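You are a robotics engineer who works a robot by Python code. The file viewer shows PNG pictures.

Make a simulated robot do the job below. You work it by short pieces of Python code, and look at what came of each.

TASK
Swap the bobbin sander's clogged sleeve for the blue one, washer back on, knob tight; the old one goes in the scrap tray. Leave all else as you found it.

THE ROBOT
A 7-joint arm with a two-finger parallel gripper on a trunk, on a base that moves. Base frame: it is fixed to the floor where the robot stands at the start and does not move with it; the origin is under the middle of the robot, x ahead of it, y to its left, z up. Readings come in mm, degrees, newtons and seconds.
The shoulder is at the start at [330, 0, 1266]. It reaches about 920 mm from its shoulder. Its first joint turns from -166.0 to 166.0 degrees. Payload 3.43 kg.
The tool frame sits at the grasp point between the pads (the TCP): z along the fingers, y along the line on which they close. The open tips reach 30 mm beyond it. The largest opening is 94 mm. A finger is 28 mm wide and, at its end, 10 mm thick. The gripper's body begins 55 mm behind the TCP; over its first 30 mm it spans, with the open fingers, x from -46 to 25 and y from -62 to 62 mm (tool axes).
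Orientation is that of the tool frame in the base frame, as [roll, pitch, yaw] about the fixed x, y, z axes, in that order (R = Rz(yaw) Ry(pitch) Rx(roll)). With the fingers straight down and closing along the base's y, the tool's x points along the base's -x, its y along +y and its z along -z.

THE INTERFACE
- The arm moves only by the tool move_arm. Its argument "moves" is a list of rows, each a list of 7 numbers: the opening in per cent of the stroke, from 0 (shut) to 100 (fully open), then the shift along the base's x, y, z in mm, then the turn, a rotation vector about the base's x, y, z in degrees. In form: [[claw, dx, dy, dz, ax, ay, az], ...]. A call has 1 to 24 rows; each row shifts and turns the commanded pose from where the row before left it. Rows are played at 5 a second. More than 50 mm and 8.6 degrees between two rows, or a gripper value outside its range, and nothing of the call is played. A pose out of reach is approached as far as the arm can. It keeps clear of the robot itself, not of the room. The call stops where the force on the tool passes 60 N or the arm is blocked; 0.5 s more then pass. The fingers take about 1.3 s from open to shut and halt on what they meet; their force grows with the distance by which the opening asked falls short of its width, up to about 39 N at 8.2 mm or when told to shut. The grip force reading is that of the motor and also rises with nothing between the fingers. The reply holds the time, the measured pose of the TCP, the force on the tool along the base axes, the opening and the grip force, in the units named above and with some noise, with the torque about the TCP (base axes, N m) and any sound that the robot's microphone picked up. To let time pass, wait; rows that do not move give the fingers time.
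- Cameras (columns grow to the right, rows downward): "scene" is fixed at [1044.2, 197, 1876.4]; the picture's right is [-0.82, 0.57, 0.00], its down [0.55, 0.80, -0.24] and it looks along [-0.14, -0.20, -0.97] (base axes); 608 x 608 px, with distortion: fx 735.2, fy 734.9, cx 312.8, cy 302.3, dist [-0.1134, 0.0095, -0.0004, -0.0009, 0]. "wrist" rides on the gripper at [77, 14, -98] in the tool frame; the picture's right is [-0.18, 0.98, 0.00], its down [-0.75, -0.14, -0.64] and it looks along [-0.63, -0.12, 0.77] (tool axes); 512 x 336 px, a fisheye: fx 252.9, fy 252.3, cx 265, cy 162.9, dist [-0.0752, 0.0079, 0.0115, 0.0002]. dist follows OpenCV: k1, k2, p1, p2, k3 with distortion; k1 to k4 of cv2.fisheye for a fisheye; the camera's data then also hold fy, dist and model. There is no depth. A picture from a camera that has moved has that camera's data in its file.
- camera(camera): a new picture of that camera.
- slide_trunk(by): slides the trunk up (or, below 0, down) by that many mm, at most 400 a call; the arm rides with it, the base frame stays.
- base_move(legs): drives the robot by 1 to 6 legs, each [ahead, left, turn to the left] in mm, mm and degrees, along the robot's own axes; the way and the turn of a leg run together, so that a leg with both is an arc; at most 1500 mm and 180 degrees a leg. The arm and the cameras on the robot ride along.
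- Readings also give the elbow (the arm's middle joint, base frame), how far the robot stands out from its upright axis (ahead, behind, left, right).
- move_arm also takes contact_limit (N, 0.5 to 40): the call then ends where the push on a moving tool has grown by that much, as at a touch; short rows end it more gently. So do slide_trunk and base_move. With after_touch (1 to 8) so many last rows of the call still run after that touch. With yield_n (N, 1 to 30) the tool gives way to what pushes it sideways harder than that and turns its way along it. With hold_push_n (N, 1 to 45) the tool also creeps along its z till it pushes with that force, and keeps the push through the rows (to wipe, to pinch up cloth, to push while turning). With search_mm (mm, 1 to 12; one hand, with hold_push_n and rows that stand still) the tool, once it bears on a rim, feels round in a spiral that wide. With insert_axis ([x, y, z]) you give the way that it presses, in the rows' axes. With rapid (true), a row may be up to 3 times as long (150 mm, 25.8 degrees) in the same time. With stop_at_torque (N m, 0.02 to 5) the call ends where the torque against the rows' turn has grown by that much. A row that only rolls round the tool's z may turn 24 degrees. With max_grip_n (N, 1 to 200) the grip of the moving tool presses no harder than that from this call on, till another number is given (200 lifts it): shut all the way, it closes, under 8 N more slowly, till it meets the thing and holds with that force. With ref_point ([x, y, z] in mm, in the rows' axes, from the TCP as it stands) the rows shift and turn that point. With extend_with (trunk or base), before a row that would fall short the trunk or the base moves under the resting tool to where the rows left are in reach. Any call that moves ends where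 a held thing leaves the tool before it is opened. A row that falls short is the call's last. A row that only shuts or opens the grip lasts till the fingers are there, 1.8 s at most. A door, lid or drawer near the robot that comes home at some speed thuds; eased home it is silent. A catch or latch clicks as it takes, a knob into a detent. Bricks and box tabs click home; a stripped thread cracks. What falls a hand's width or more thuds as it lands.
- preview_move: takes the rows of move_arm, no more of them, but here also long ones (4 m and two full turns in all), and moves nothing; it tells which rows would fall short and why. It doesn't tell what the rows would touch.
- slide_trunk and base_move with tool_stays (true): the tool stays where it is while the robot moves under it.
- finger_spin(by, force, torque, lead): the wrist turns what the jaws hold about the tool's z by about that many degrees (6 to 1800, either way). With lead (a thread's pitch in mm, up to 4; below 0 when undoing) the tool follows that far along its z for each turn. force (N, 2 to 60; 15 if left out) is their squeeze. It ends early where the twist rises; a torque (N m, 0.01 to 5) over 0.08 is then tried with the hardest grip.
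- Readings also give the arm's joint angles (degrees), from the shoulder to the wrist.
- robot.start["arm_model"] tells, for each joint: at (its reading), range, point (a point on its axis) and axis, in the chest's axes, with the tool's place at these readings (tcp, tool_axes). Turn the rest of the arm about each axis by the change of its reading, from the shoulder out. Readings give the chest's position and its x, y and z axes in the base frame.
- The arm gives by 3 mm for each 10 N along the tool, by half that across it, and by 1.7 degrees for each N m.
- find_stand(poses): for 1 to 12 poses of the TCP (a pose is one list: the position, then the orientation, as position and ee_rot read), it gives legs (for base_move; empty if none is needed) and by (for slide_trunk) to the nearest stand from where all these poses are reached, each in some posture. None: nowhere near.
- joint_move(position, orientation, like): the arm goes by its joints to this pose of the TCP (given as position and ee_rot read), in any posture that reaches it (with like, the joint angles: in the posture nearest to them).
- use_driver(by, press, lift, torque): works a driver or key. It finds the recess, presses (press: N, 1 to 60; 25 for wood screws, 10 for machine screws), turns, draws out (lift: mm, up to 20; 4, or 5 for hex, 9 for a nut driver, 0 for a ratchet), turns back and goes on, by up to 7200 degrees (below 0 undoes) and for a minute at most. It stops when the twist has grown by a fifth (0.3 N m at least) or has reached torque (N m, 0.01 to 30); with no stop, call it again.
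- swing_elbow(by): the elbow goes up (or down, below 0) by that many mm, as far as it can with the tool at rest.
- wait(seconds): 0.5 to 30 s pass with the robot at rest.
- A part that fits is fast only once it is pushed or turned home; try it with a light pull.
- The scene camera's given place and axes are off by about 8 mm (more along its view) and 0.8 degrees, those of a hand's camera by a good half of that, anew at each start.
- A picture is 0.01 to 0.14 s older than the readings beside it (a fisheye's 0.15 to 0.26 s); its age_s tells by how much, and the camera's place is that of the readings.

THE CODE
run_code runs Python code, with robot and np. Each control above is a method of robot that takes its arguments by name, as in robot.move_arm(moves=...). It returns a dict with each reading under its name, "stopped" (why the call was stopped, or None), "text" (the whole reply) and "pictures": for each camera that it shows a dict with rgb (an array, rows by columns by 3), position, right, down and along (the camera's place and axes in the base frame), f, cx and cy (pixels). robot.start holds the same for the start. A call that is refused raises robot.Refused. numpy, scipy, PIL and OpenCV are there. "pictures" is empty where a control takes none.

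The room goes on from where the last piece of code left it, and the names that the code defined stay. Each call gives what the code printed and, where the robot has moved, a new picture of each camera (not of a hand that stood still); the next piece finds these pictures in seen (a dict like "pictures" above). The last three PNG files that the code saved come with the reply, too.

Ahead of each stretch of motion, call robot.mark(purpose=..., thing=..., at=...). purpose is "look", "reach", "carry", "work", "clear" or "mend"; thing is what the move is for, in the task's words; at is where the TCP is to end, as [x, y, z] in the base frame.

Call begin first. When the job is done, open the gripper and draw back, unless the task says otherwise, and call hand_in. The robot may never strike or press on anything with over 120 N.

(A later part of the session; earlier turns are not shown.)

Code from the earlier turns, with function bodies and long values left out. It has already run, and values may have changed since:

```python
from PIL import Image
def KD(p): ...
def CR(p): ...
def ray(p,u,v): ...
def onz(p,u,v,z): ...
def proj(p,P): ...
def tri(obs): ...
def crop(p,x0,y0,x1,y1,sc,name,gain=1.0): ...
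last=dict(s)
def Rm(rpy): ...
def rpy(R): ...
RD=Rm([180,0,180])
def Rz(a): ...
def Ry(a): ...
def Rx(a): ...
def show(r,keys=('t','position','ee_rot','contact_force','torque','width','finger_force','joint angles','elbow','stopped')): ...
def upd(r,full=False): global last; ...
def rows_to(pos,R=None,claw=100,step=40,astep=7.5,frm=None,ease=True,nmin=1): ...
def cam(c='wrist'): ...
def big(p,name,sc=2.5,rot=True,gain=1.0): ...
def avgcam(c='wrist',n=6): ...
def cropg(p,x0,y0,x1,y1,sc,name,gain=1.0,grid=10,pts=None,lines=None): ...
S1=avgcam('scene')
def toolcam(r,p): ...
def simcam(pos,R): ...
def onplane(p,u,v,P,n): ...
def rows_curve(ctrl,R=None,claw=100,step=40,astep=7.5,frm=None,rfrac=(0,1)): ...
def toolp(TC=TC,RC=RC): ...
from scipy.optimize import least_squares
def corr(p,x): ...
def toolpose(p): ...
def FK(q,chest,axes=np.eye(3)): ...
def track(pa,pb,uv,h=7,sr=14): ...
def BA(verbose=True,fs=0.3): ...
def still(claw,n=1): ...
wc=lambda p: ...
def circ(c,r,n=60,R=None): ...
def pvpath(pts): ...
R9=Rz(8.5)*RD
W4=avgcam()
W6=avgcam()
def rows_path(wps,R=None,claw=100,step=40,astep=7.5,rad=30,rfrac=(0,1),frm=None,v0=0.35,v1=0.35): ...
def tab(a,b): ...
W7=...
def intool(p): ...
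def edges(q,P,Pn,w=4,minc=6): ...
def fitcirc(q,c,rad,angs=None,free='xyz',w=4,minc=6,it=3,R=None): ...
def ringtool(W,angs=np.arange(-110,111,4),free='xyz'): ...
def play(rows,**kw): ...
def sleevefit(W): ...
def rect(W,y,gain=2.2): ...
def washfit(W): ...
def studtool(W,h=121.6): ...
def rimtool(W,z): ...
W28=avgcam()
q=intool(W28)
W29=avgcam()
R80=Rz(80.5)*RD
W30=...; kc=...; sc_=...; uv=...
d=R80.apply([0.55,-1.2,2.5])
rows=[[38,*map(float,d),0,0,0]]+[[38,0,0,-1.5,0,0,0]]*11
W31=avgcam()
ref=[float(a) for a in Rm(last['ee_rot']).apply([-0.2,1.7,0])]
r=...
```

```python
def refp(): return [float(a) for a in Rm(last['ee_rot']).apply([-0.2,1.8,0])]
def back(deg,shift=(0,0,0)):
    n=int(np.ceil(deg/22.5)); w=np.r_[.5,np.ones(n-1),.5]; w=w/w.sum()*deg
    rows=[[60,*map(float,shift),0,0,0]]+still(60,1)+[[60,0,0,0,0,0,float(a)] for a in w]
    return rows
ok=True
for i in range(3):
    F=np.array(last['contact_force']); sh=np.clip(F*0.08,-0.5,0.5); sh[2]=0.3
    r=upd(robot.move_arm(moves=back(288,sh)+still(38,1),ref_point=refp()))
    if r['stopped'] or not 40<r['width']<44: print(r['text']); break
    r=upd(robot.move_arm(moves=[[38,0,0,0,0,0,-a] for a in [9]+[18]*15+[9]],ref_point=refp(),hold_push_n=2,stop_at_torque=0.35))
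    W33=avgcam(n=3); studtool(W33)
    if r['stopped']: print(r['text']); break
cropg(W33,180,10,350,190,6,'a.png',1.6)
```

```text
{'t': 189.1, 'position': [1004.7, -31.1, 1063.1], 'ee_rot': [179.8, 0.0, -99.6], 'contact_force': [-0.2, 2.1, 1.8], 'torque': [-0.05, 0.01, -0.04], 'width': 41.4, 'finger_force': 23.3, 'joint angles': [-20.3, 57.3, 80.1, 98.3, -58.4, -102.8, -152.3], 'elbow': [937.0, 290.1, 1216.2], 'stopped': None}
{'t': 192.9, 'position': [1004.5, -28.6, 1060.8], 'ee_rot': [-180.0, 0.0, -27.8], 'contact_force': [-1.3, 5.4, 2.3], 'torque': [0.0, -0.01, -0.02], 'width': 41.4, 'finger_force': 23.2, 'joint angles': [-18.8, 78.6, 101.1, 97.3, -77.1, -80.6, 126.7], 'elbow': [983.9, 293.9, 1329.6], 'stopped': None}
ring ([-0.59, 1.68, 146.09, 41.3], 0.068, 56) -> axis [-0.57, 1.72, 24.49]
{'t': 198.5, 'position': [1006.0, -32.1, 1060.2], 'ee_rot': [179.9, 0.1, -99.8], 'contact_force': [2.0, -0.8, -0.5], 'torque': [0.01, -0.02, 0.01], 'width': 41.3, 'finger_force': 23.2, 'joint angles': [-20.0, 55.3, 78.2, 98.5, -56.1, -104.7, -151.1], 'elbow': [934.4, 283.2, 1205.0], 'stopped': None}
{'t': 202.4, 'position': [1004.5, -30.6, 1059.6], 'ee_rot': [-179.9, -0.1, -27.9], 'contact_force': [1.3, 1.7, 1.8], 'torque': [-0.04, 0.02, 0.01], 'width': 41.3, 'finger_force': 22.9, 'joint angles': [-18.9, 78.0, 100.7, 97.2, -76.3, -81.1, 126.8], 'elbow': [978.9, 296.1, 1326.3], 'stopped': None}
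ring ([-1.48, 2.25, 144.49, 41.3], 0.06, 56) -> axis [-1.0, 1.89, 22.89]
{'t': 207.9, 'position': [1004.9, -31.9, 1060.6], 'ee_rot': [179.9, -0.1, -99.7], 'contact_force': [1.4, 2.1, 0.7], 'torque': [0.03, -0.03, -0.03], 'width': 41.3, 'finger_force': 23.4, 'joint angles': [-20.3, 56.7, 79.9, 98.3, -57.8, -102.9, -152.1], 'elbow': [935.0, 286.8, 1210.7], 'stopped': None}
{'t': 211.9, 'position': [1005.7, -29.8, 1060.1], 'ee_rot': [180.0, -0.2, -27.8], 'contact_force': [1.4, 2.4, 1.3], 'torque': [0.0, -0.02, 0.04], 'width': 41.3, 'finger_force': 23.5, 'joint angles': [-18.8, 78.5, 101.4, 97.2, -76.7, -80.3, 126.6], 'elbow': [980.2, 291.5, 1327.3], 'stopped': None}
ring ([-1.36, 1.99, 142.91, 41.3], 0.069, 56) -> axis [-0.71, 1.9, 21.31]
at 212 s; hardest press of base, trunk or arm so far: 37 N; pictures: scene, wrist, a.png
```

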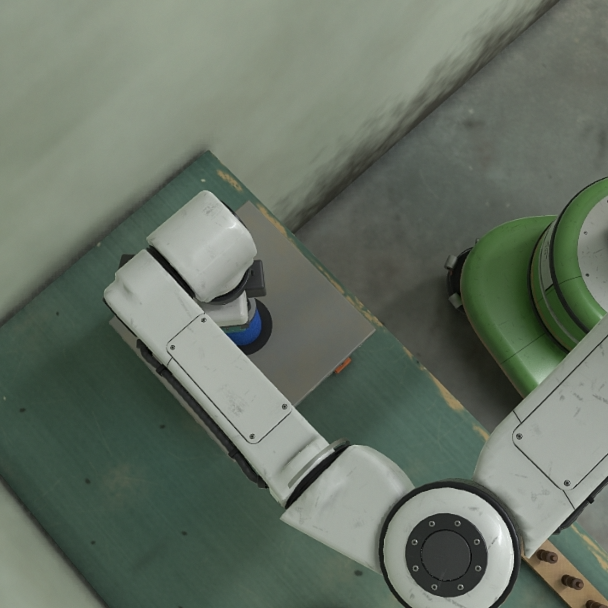

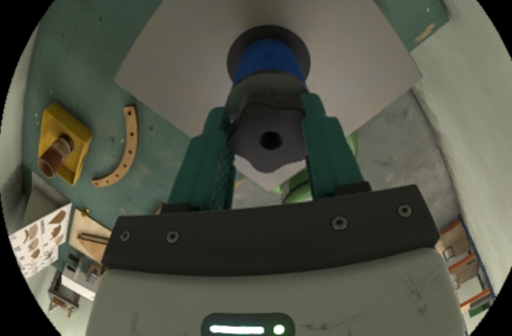

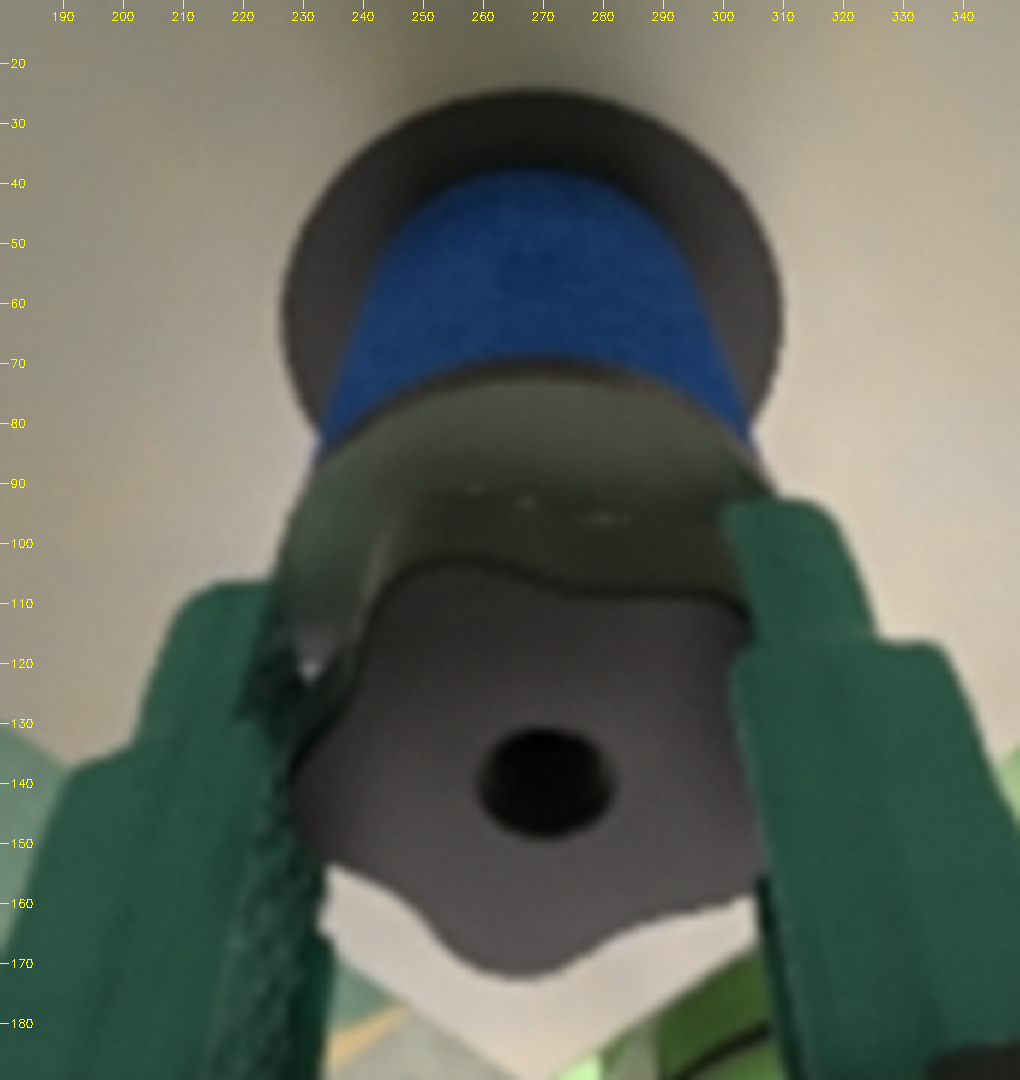

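```python
r=upd(robot.move_arm(moves=back(288,(0.1,0.15,0.8))+still(0,1),ref_point=refp()))
if not r['stopped'] and 38<r['width']<44:
    r=upd(robot.move_arm(moves=[[0,0,0,0,0,0,-12]]*24,ref_point=refp(),hold_push_n=2,stop_at_torque=0.45),True)
    W34=avgcam(n=4); studtool(W34); cropg(W34,180,10,350,190,6,'a.png',1.6)
```

```text
{'t': 217.7, 'position': [1004.8, -32.2, 1057.3], 'ee_rot': [179.8, -0.3, -99.8], 'contact_force': [-1.2, -0.2, 0.2], 'torque': [-0.01, -0.03, 0.0], 'width': 41.1, 'finger_force': 39.0, 'joint angles': [-20.2, 54.9, 78.1, 98.4, -56.1, -104.3, -150.9], 'elbow': [928.9, 286.1, 1202.3], 'stopped': None}
t: 223.0
position: [1005.1, -30.5, 1057.3]
ee_rot: [-179.9, -0.3, -28.0]
contact_force: [1.8, 3.8, -0.2]
torque: [-0.05, 0.05, 0.09]
width: 41.1
finger_force: 39.0
joint angles: [-18.9, 77.9, 100.9, 97.2, -76.1, -80.7, 126.9]
elbow: [980.6, 296.9, 1324.3]
joints allow a turn about the tool's z of: [40.0, -320.0]
trunk travel left (down, up): [-604.0, 6.0]
robot x, y, heading: [301.2, 218.7, -0.4]
stands out: [816.0, 450.0, 344.0, 343.0]
chest position: [627.1, 215.0, 1407.0]
chest axes: [[1.0, -0.0095, -0.0002], [0.0095, 1.0, -0.0001], [0.0002, 0.0001, 1.0]]
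hardest press of base, trunk or arm so far: 37 N
stops so far: 1
ring ([-2.69, 1.92, 142.13, 41.3], 0.097, 56) -> axis [-1.88, 1.8, 20.53]
at 223 s; hardest press of base, trunk or arm so far: 37 N; pictures: scene, wrist, a.png
```

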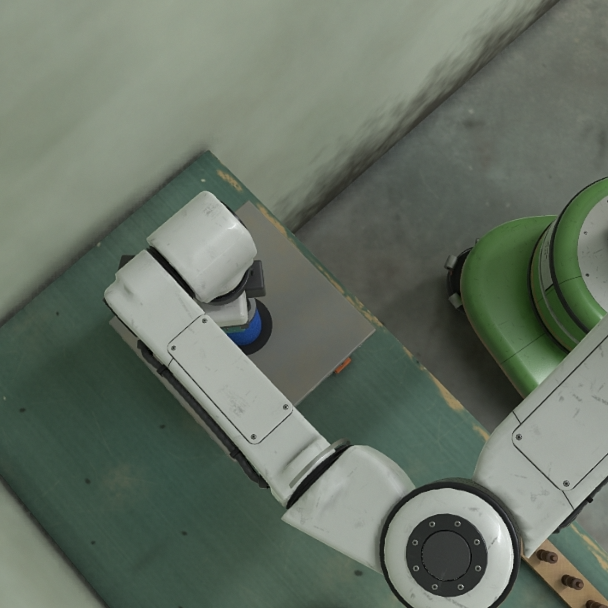

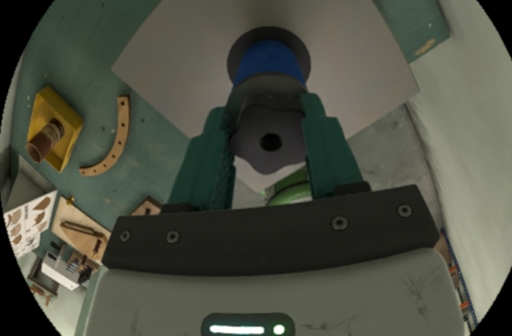

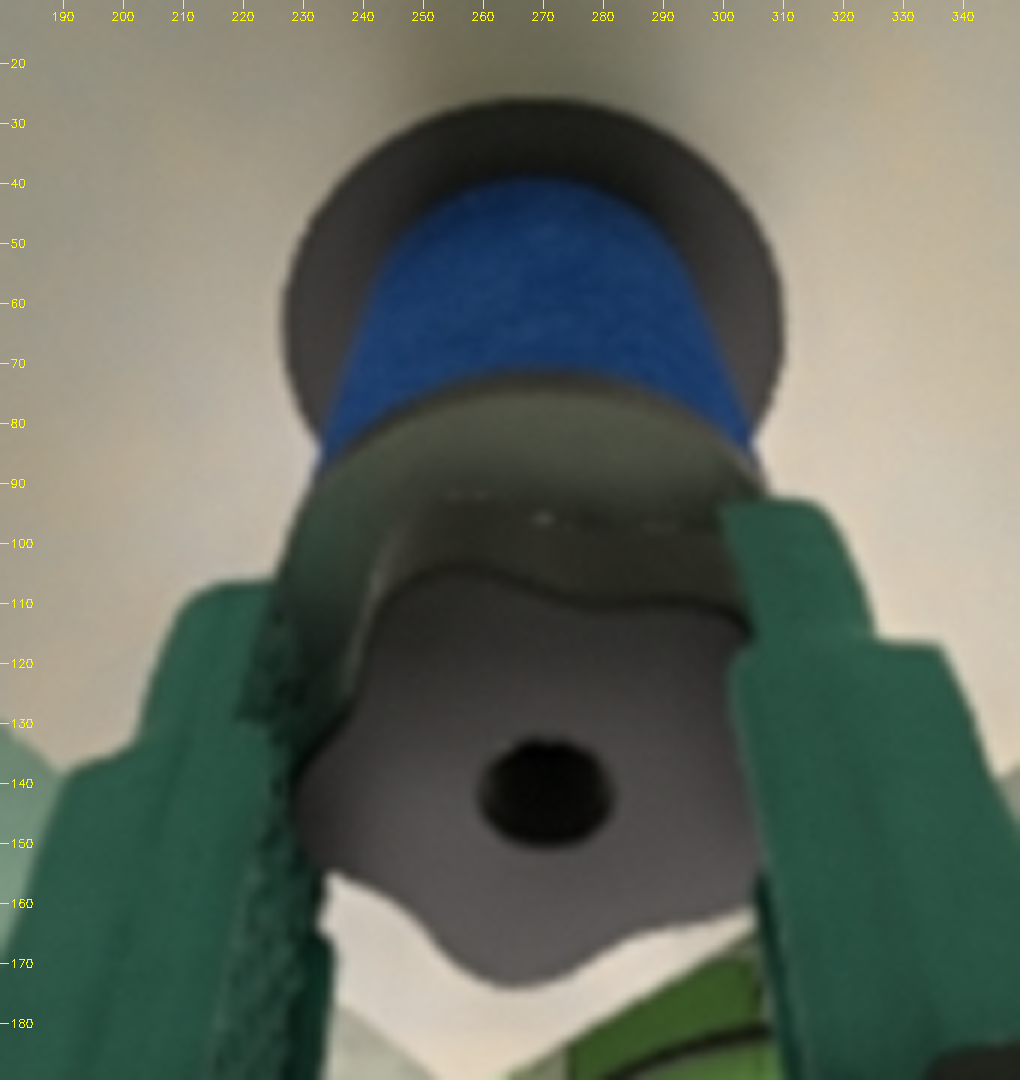

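```python
def refp(): return [float(a) for a in Rm(last['ee_rot']).apply([-0.6,1.8,0])]
r=upd(robot.move_arm(moves=back(216,(0.0,0.4,1.0))+still(0,1),ref_point=refp()))
if not r['stopped'] and 38<r['width']<44:
    y0=r['ee_rot'][2]
    r=upd(robot.move_arm(moves=[[0,0,0,-0.02,0,0,-6]]*24,ref_point=refp(),stop_at_torque=0.6),True)
    print('turned',(y0-r['ee_rot'][2])%360)
    W35=avgcam(n=4); studtool(W35); cropg(W35,180,10,350,190,6,'a.png',1.6)
```

```text
{'t': 227.7, 'position': [1002.3, -33.5, 1058.4], 'ee_rot': [-179.9, -0.1, -172.1], 'contact_force': [-0.3, -0.6, 4.3], 'torque': [0.08, 0.0, -0.04], 'width': 41.1, 'finger_force': 39.0, 'joint angles': [-20.3, 57.8, 81.4, 98.4, -58.8, -101.7, -80.8], 'elbow': [936.9, 286.1, 1212.3], 'stopped': None}
t: 230.1
position: [1000.2, -32.7, 1057.3]
ee_rot: [179.8, -0.2, 152.7]
contact_force: [1.5, 0.9, 1.1]
torque: [-0.08, 0.29, -0.13]
width: 41.1
finger_force: 38.7
joint angles: [-20.5, 62.2, 86.0, 98.2, -62.9, -97.6, -48.3]
elbow: [948.3, 290.7, 1238.4]
joints allow a turn about the tool's z of: [220.0, -130.0]
trunk travel left (down, up): [-604.0, 6.0]
robot x, y, heading: [301.2, 218.7, -0.5]
stands out: [814.0, 450.0, 344.0, 343.0]
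chest position: [626.7, 215.4, 1408.3]
chest axes: [[1.0, -0.0097, -0.0002], [0.0097, 1.0, 0.0], [0.0002, 0.0, 1.0]]
hardest press of base, trunk or arm so far: 37 N
stops so far: 1
stopped in row 7: the torque grew by the amount asked; the commanded pose is now the measured one
turned 35.200000000000045
ring ([-2.13, 1.79, 141.81, 41.3], 0.079, 56) -> axis [-1.68, 2.1, 20.21]
at 230 s; hardest press of base, trunk or arm so far: 37 N; pictures: scene, wrist, a.png
```

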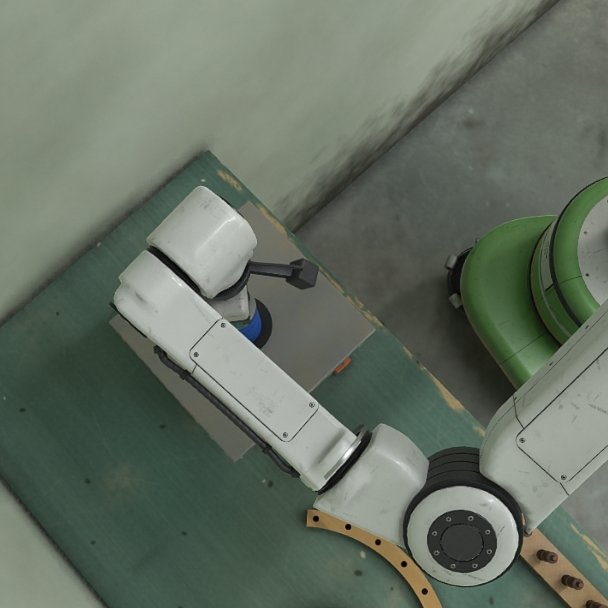

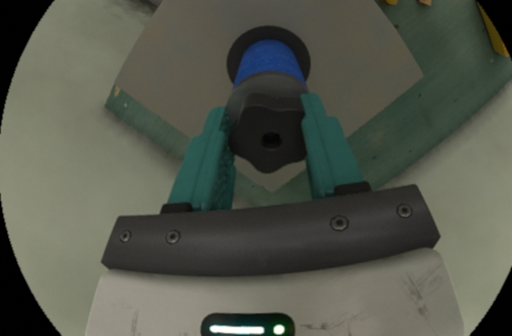

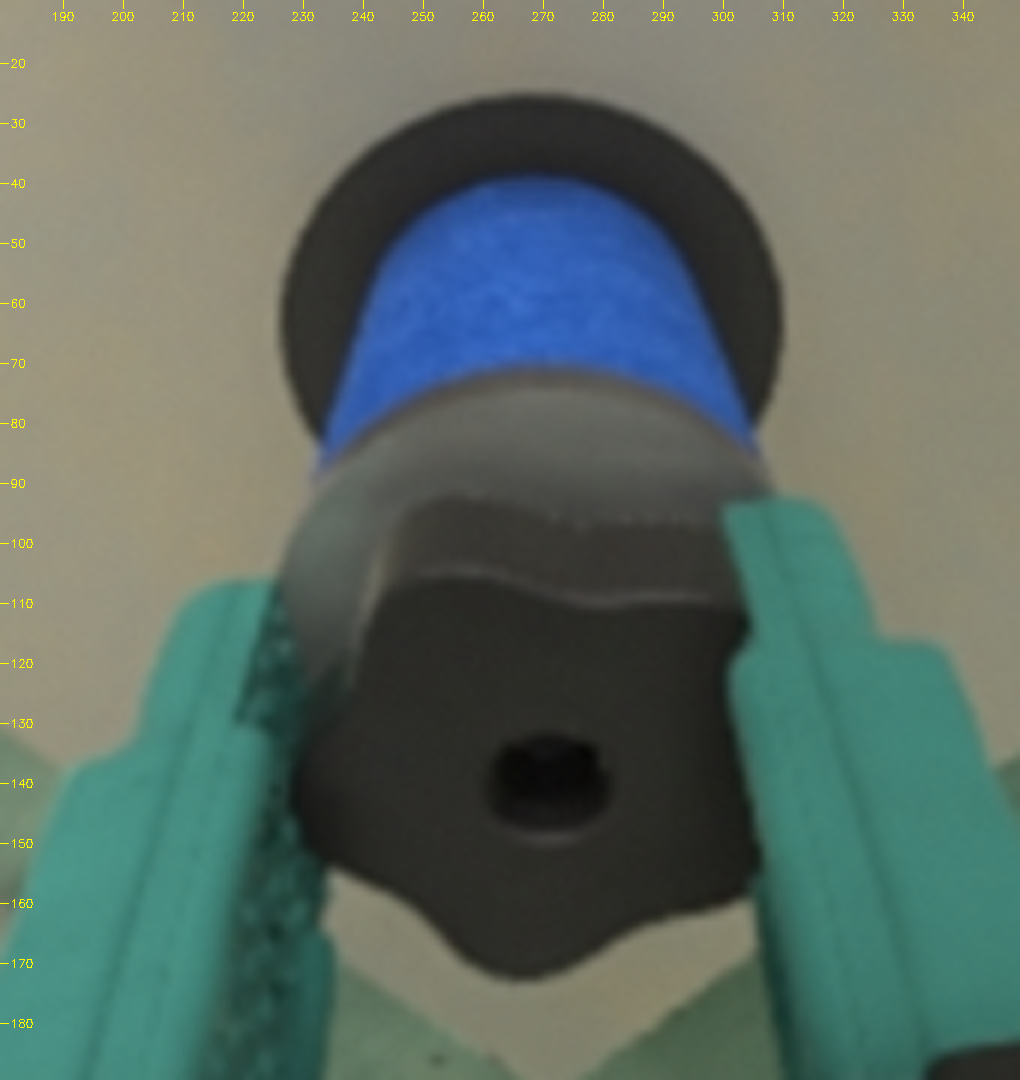

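```python
y0=last['ee_rot'][2]
r=upd(robot.move_arm(moves=[[0,0,0,0,0,0,-1.0]]*5,ref_point=refp(),stop_at_torque=1.3),True)
print('turned',(y0-r['ee_rot'][2])%360)
W36=avgcam(n=4); cropg(W36,180,10,350,190,6,'a.png',1.6)
```

```text
t: 231.3
position: [1000.1, -32.5, 1057.2]
ee_rot: [179.9, -0.1, 148.3]
contact_force: [-1.7, 0.5, 0.6]
torque: [-0.14, -0.01, 0.09]
width: 41.1
finger_force: 38.8
joint angles: [-20.5, 62.7, 86.4, 98.1, -63.4, -97.1, -44.0]
elbow: [948.6, 291.8, 1241.8]
joints allow a turn about the tool's z of: [220.0, -140.0]
trunk travel left (down, up): [-604.0, 6.0]
robot x, y, heading: [301.2, 218.8, -0.4]
stands out: [814.0, 450.0, 344.0, 344.0]
chest position: [626.6, 215.6, 1408.3]
chest axes: [[1.0, -0.0095, -0.0001], [0.0095, 1.0, 0.0], [0.0001, 0.0, 1.0]]
hardest press of base, trunk or arm so far: 37 N
stops so far: 1
turned 4.399999999999977
at 231 s; hardest press of base, trunk or arm so far: 37 N; pictures: scene, wrist, a.png
```

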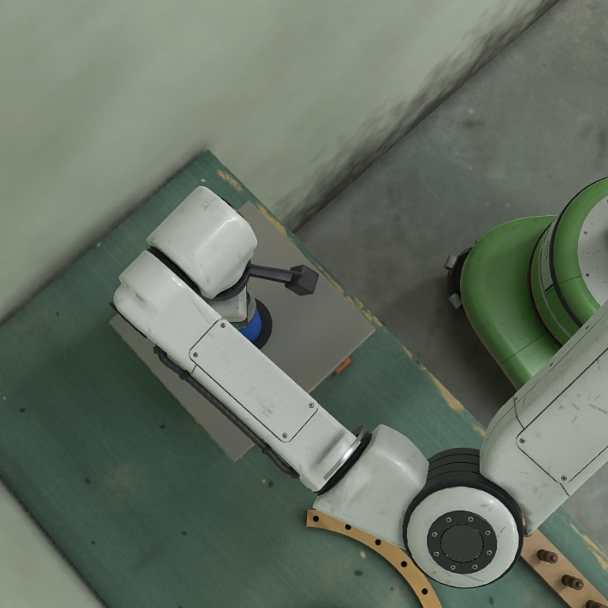

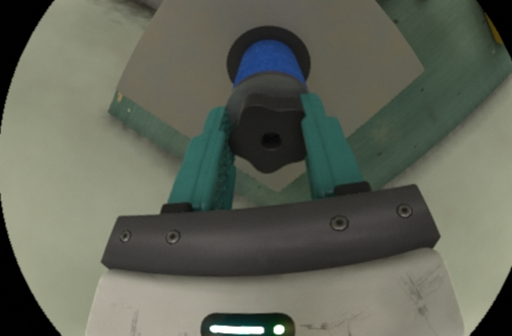

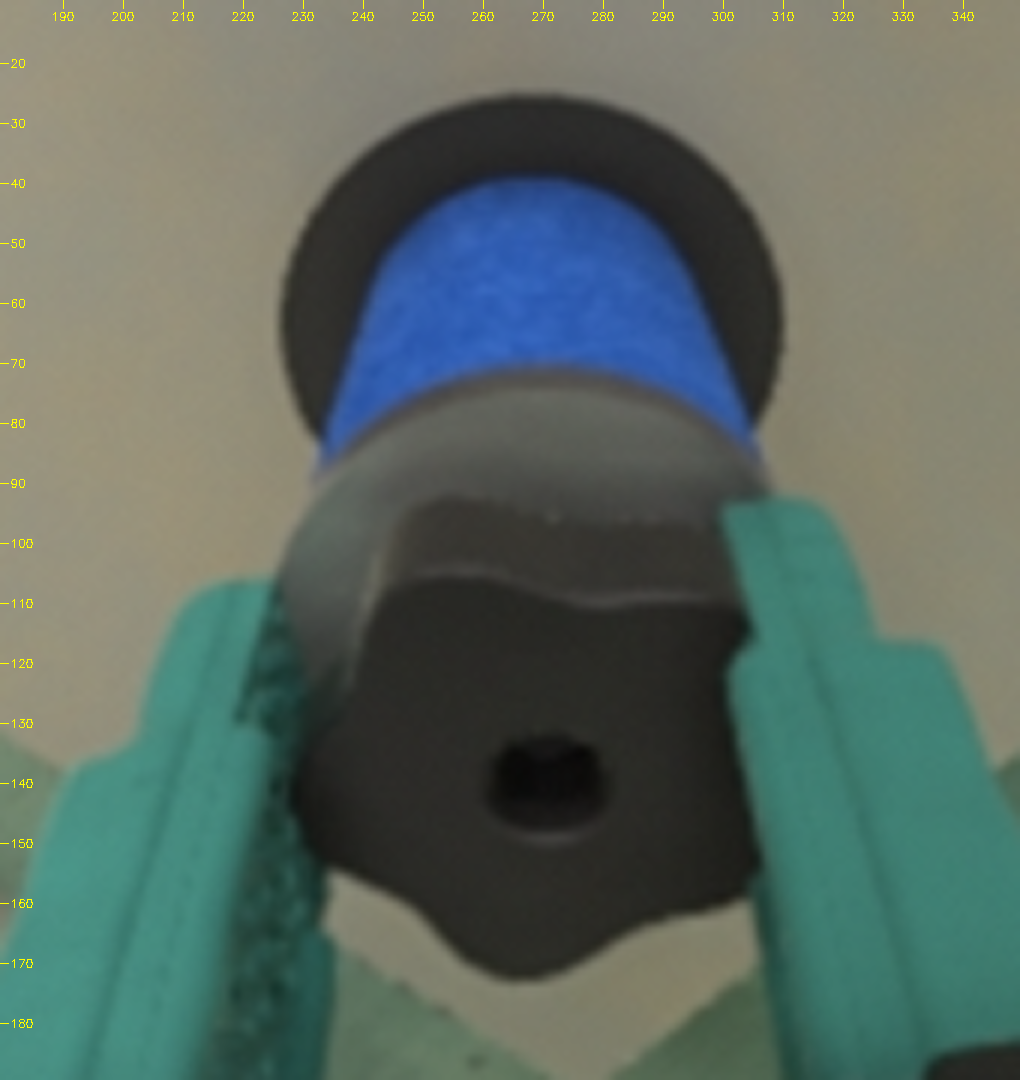

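```python
y0=last['ee_rot'][2]
r=upd(robot.move_arm(moves=[[0,0,0,-0.01,0,0,-2.5]]*20,ref_point=refp(),stop_at_torque=1.0),True)
print('turned',(y0-r['ee_rot'][2])%360)
W37=avgcam(n=4); studtool(W37); cropg(W37,180,10,350,190,6,'a.png',1.6)
```

```text
t: 233.8
position: [999.9, -31.1, 1059.1]
ee_rot: [-179.9, -0.5, 132.5]
contact_force: [-2.2, 0.4, 4.7]
torque: [0.07, -0.28, -0.16]
width: 41.3
finger_force: 39.0
joint angles: [-20.5, 64.7, 88.4, 98.1, -65.3, -95.2, -29.2]
elbow: [952.8, 293.2, 1250.9]
joints allow a turn about the tool's z of: [200.0, -150.0]
trunk travel left (down, up): [-604.0, 6.0]
robot x, y, heading: [301.2, 218.7, -0.5]
stands out: [814.0, 450.0, 344.0, 343.0]
chest position: [626.7, 215.5, 1408.1]
chest axes: [[1.0, -0.0097, -0.0002], [0.0097, 1.0, 0.0], [0.0002, 0.0, 1.0]]
hardest press of base, trunk or arm so far: 37 N
stops so far: 1
stopped in row 9: the torque grew by the amount asked; the commanded pose is now the measured one
turned 15.800000000000011
ring ([-3.57, 1.91, 142.91, 41.3], 0.068, 56) -> axis [-2.82, 1.72, 21.31]
at 234 s; hardest press of base, trunk or arm so far: 37 N; pictures: scene, wrist, a.png
```

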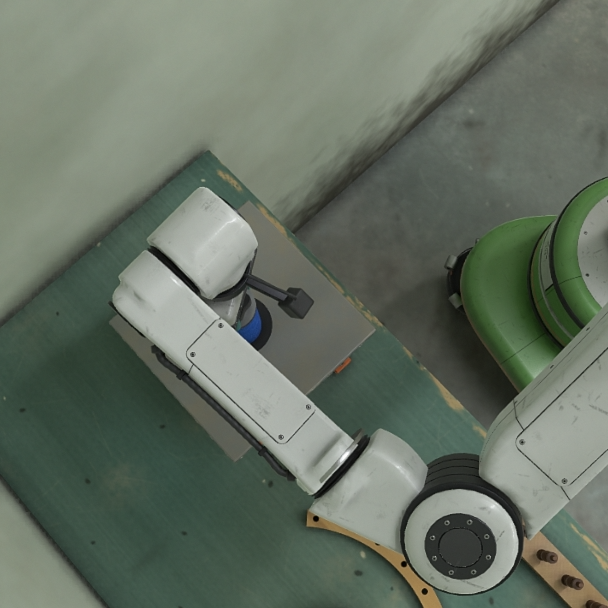

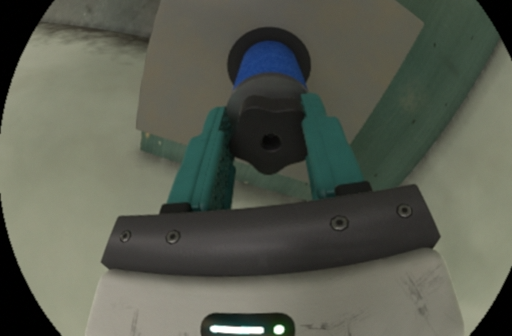

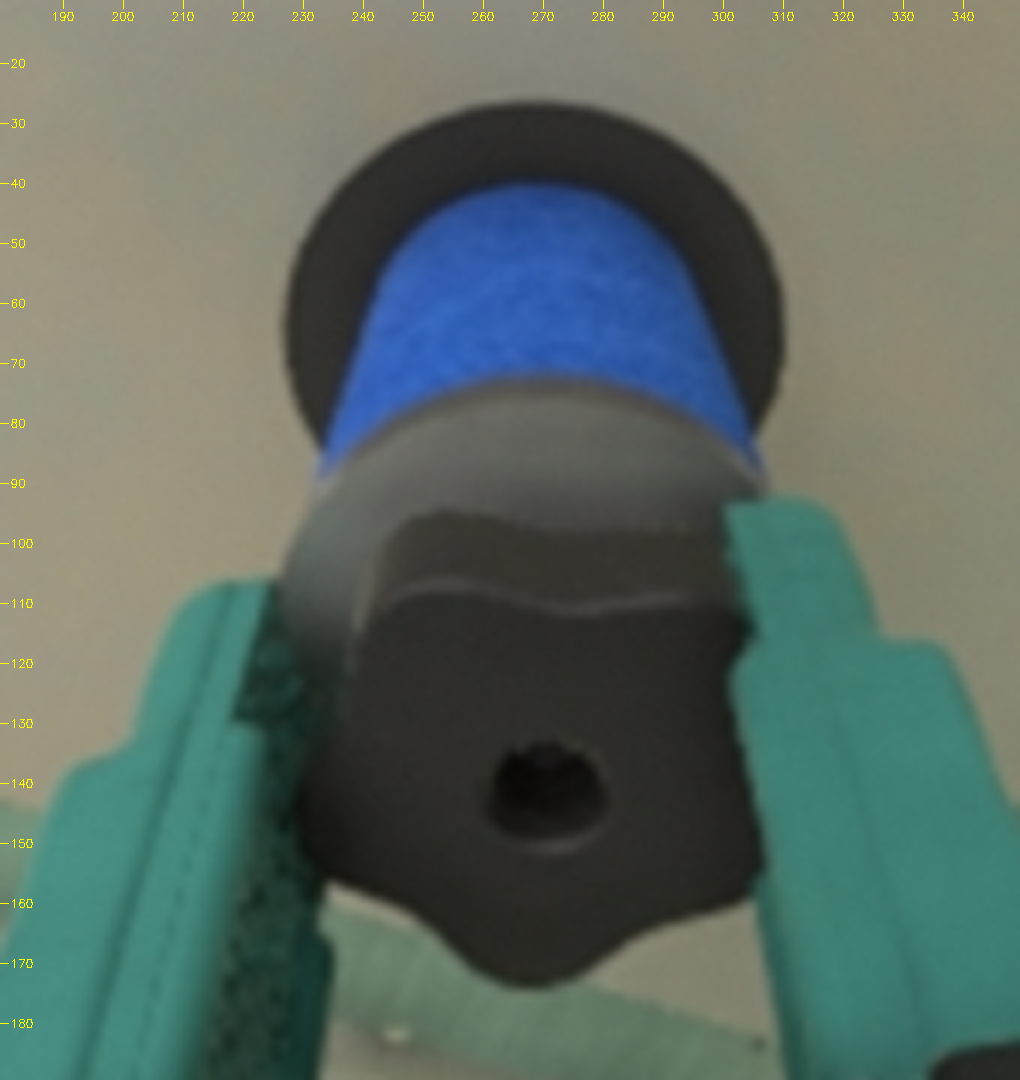

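```python
def knobang(W,c=None):
    # phase of the five lobes in the tool frame, from the top face's outline
    q=intool(W); a=np.radians(np.r_[-55:56:2,140:221:2]); 
    ax=np.array(ringtool(W)[0][:3]); zt=ax[2]-133.0
    x=np.array([ax[0]+1.8,ax[1]+0.3,np.radians(-90),21.4,1.9])
    shape=lambda x,a,e=0:np.c_[x[0]+(x[3]+e+x[4]*np.cos(5*(a-x[2])))*np.cos(a),x[1]+(x[3]+e+x[4]*np.cos(5*(a-x[2])))*np.sin(a),0*a+zt]
    a=np.radians(np.r_[135:226:1.5])
    for k in range(3):
        E,ok=edges(q,shape(x,a),shape(x,a,.5),4 if k==0 else 2,4); Q=np.array([onz(q,*e,zt) for e in E[ok]])
        def res(y):
            d=Q[:,:2]-[y[0],x[1]]; return np.hypot(*d.T)-(x[3]+x[4]*np.cos(5*(np.arctan2(d[:,1],d[:,0])-y[1])))
        y=least_squares(res,[x[0],x[2]],loss='cauchy',f_scale=.3).x; x[0],x[2]=y
    return np.degrees(x[2])+90, rpy(toolpose(W)[1])[2]-(np.degrees(x[2])+90)
for nm,W in (('orig',W4),('35',W35),('36',W36),('37',W37)): print(nm,np.round(knobang(W),1))
y0=last['ee_rot'][2]
r=upd(robot.move_arm(moves=[[0,0,0,0.1,0,0,-1.0]]*3+still(0,2),ref_point=refp(),stop_at_torque=2.0),True)
print('turned',(y0-r['ee_rot'][2])%360)
W38=avgcam(n=4); print(np.round(knobang(W38),1)); cropg(W38,180,10,350,190,6,'a.png',1.6)
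```

```text
orig [  -1.3 -170.7]
35 [-73.7 226.4]
36 [-73.6 221.9]
37 [ -3.4 135.9]
t: 235.3
position: [999.9, -31.0, 1059.2]
ee_rot: [-179.9, -0.5, 131.7]
contact_force: [-3.7, -0.2, -0.5]
mean force: [-2.04, 0.44, -0.07]
torque: [0.12, -0.33, 1.07]
width: 41.4
finger_force: 39.1
joint angles: [-20.5, 64.7, 88.4, 98.0, -65.4, -95.2, -28.4]
elbow: [952.8, 293.2, 1250.9]
joints allow a turn about the tool's z of: [200.0, -160.0]
trunk travel left (down, up): [-604.0, 6.0]
robot x, y, heading: [301.2, 218.8, -0.4]
stands out: [814.0, 450.0, 344.0, 343.0]
chest position: [626.6, 215.5, 1408.0]
chest axes: [[1.0, -0.0095, -0.0002], [0.0095, 1.0, 0.0], [0.0002, 0.0, 1.0]]
hardest press of base, trunk or arm so far: 37 N
stops so far: 1
turned 0.8000000000000114
[ -2.1 133.9]
at 235 s; hardest press of base, trunk or arm so far: 37 N; pictures: scene, wrist, a.png
```

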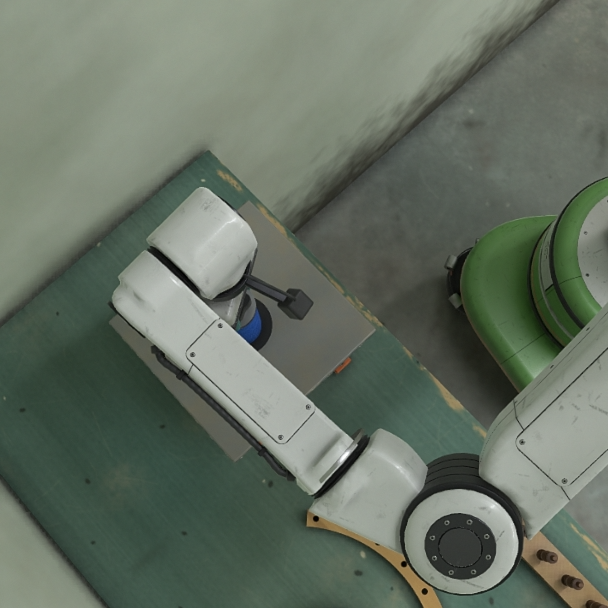

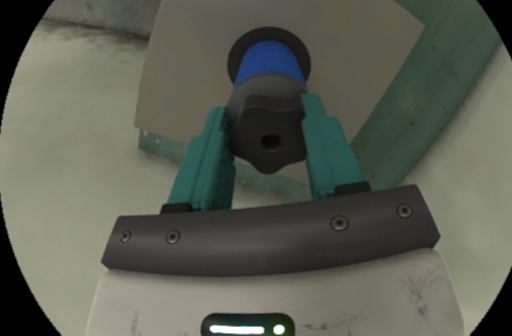

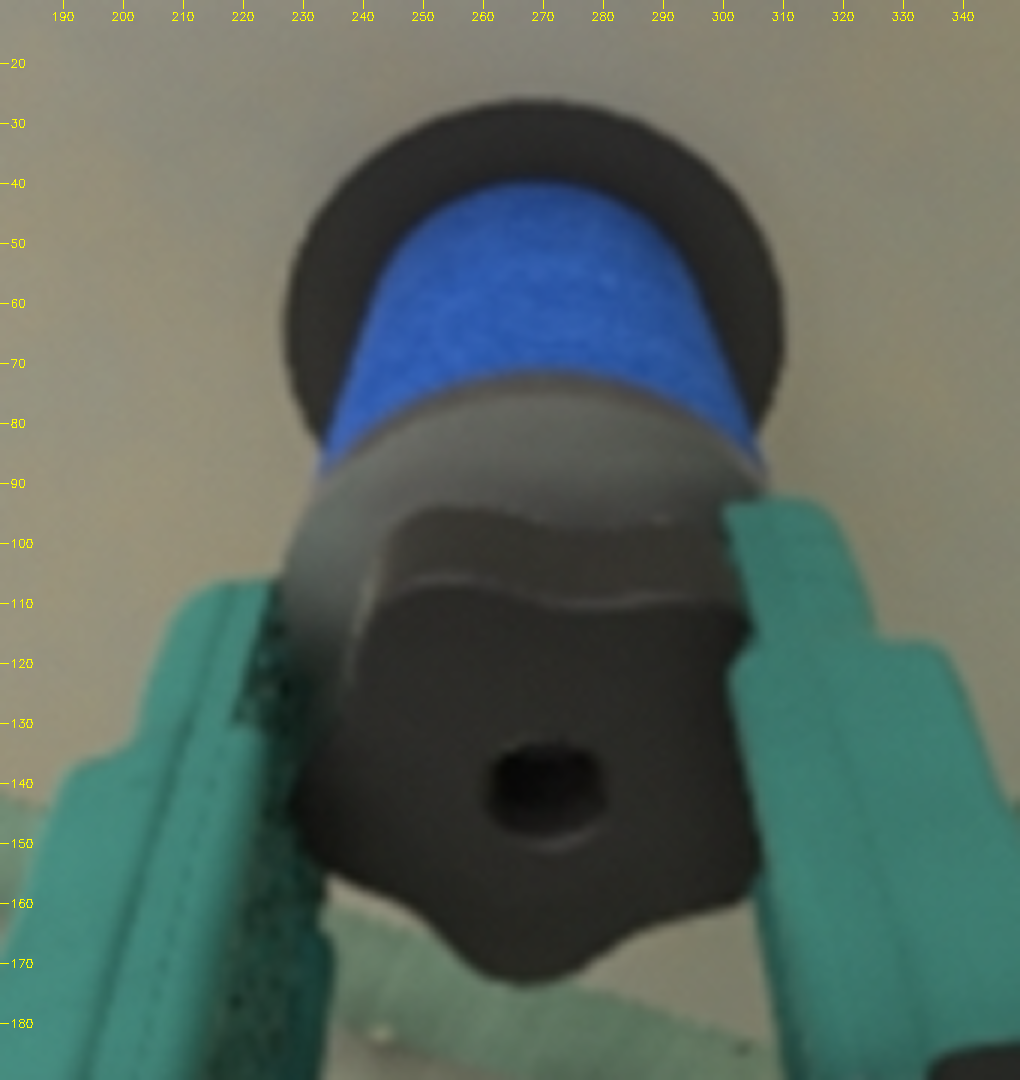

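```python
y0=last['ee_rot'][2]
r=upd(robot.move_arm(moves=[[0,0,0,0,0,0,-0.55]]*2+still(0,3),ref_point=refp()),True)
print('turned',(y0-r['ee_rot'][2]))
W39=avgcam(n=4); print(np.round(knobang(W39),1)); cropg(W39,180,10,350,190,6,'a.png',1.6)
```

```text
t: 236.4
position: [999.9, -30.8, 1059.2]
ee_rot: [-179.9, -0.7, 130.7]
contact_force: [-0.5, 2.2, -0.4]
mean force: [-1.35, 2.46, 1.55]
torque: [0.03, 0.29, 0.77]
width: 41.6
finger_force: 39.1
joint angles: [-20.4, 64.8, 88.5, 97.9, -65.6, -95.2, -27.4]
elbow: [955.6, 295.9, 1252.7]
joints allow a turn about the tool's z of: [200.0, -160.0]
trunk travel left (down, up): [-604.0, 6.0]
robot x, y, heading: [301.2, 218.8, -0.4]
stands out: [814.0, 450.0, 344.0, 344.0]
chest position: [626.6, 215.7, 1408.1]
chest axes: [[1.0, -0.0094, -0.0002], [0.0094, 1.0, -0.0001], [0.0002, 0.0001, 1.0]]
hardest press of base, trunk or arm so far: 37 N
stops so far: 1
turned 1.0
[-74.8 205.5]
at 236 s; hardest press of base, trunk or arm so far: 37 N; pictures: scene, wrist, a.png
```

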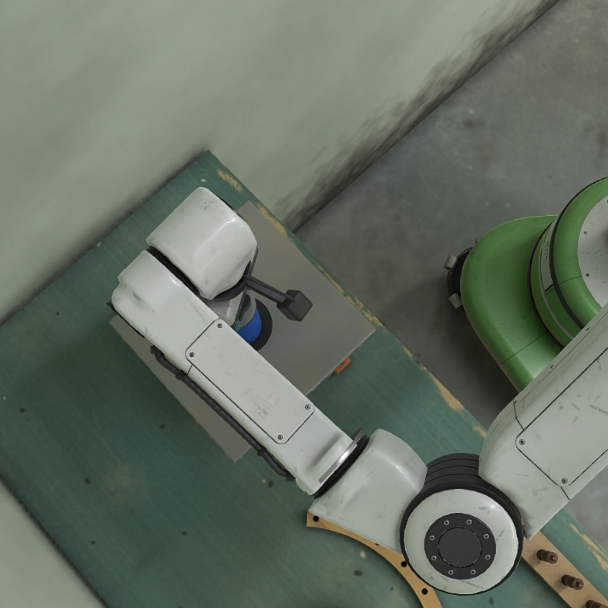

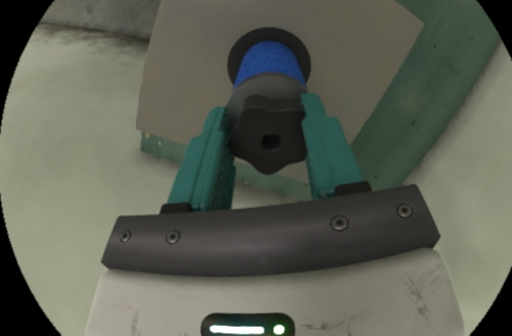

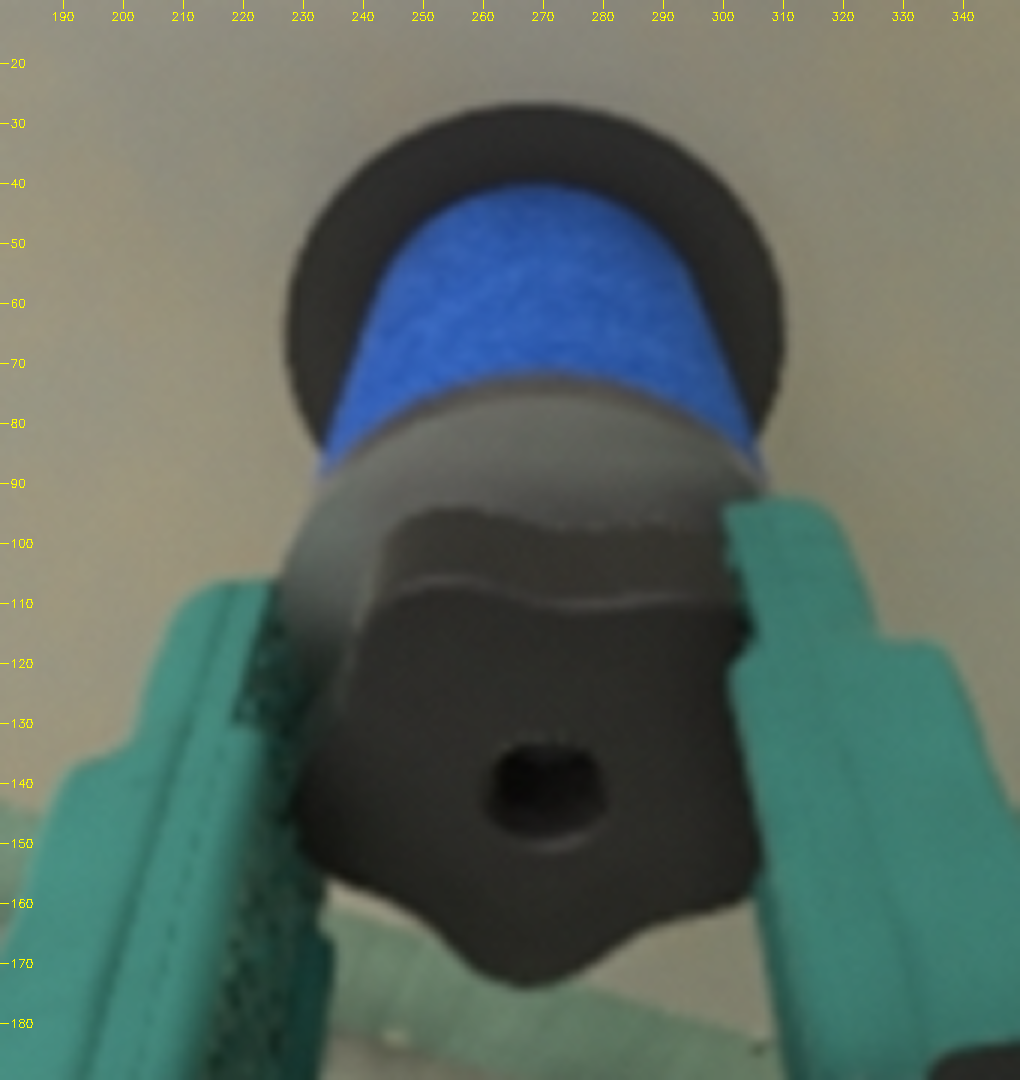

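```python
robot.mark(purpose='clear',thing='knob',at=[885,-20,1125])
r=upd(robot.move_arm(moves=still(85,1)))
W40=avgcam(n=4); print(np.round(knobang(W40),1)); studtool(W40); studtool(W4); cropg(W40,200,50,330,190,8,'b.png',1.8)
p=np.array(last['position'])
rows=rows_path([[p[0],p[1],1122],[885,-20,1125]],Rz(8.5)*Ry(-15)*RD,claw=100,step=28,rad=[(25,40)],rfrac=(0.25,1))
pv=robot.preview_move(moves=rows)['text']; print(pv)
if 'every row' in pv and abs((knobang(W40)[1]-133.5+36)%72-36)<5:
    r=upd(robot.move_arm(moves=rows+still(100,2)),True)
    W41=avgcam(); S41=avgcam('scene'); big(W41,'a.png',3,gain=1.2)
    Image.fromarray(np.hstack([S1['rgb'],S41['rgb']]).astype(np.uint8)).save('c.png')
```

```text
{'t': 237.8, 'position': [1000.2, -30.6, 1058.8], 'ee_rot': [-179.9, -0.6, 130.6], 'contact_force': [-0.2, 0.4, -0.8], 'torque': [0.0, -0.03, 0.02], 'width': 79.5, 'finger_force': 0.0, 'joint angles': [-20.5, 64.8, 88.5, 97.8, -65.5, -95.2, -27.3], 'elbow': [953.6, 294.6, 1251.7], 'stopped': None}
[68.6 62. ]
ring ([-3.63, 1.54, 141.61, 41.3], 0.065, 56) -> axis [-2.19, 1.32, 20.02]
ring ([-0.55, -0.2, 142.12, 41.3], 0.069, 56) -> axis [-0.78, -0.2, 20.52]
every row is in reach
t: 240.9
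position: [885.2, -21.6, 1124.2]
ee_rot: [179.6, 15.5, -173.3]
contact_force: [-0.5, 0.3, -1.0]
mean force: [-0.28, 0.01, 0.26]
torque: [-0.02, 0.0, 0.02]
width: 93.9
finger_force: 0.1
joint angles: [-13.3, 81.0, 97.0, 126.7, -65.5, -98.1, -120.4]
elbow: [991.5, 257.7, 1345.9]
joints allow a turn about the tool's z of: [300.0, -60.0]
trunk travel left (down, up): [-604.0, 6.0]
robot x, y, heading: [301.2, 218.8, -0.4]
stands out: [768.0, 450.0, 344.0, 344.0]
chest position: [626.7, 215.5, 1408.0]
chest axes: [[1.0, -0.0095, -0.0002], [0.0095, 1.0, 0.0], [0.0002, 0.0, 1.0]]
hardest press of base, trunk or arm so far: 37 N
stops so far: 1
at 241 s; hardest press of base, trunk or arm so far: 37 N; pictures: scene, wrist, b.png, a.png, c.png
```

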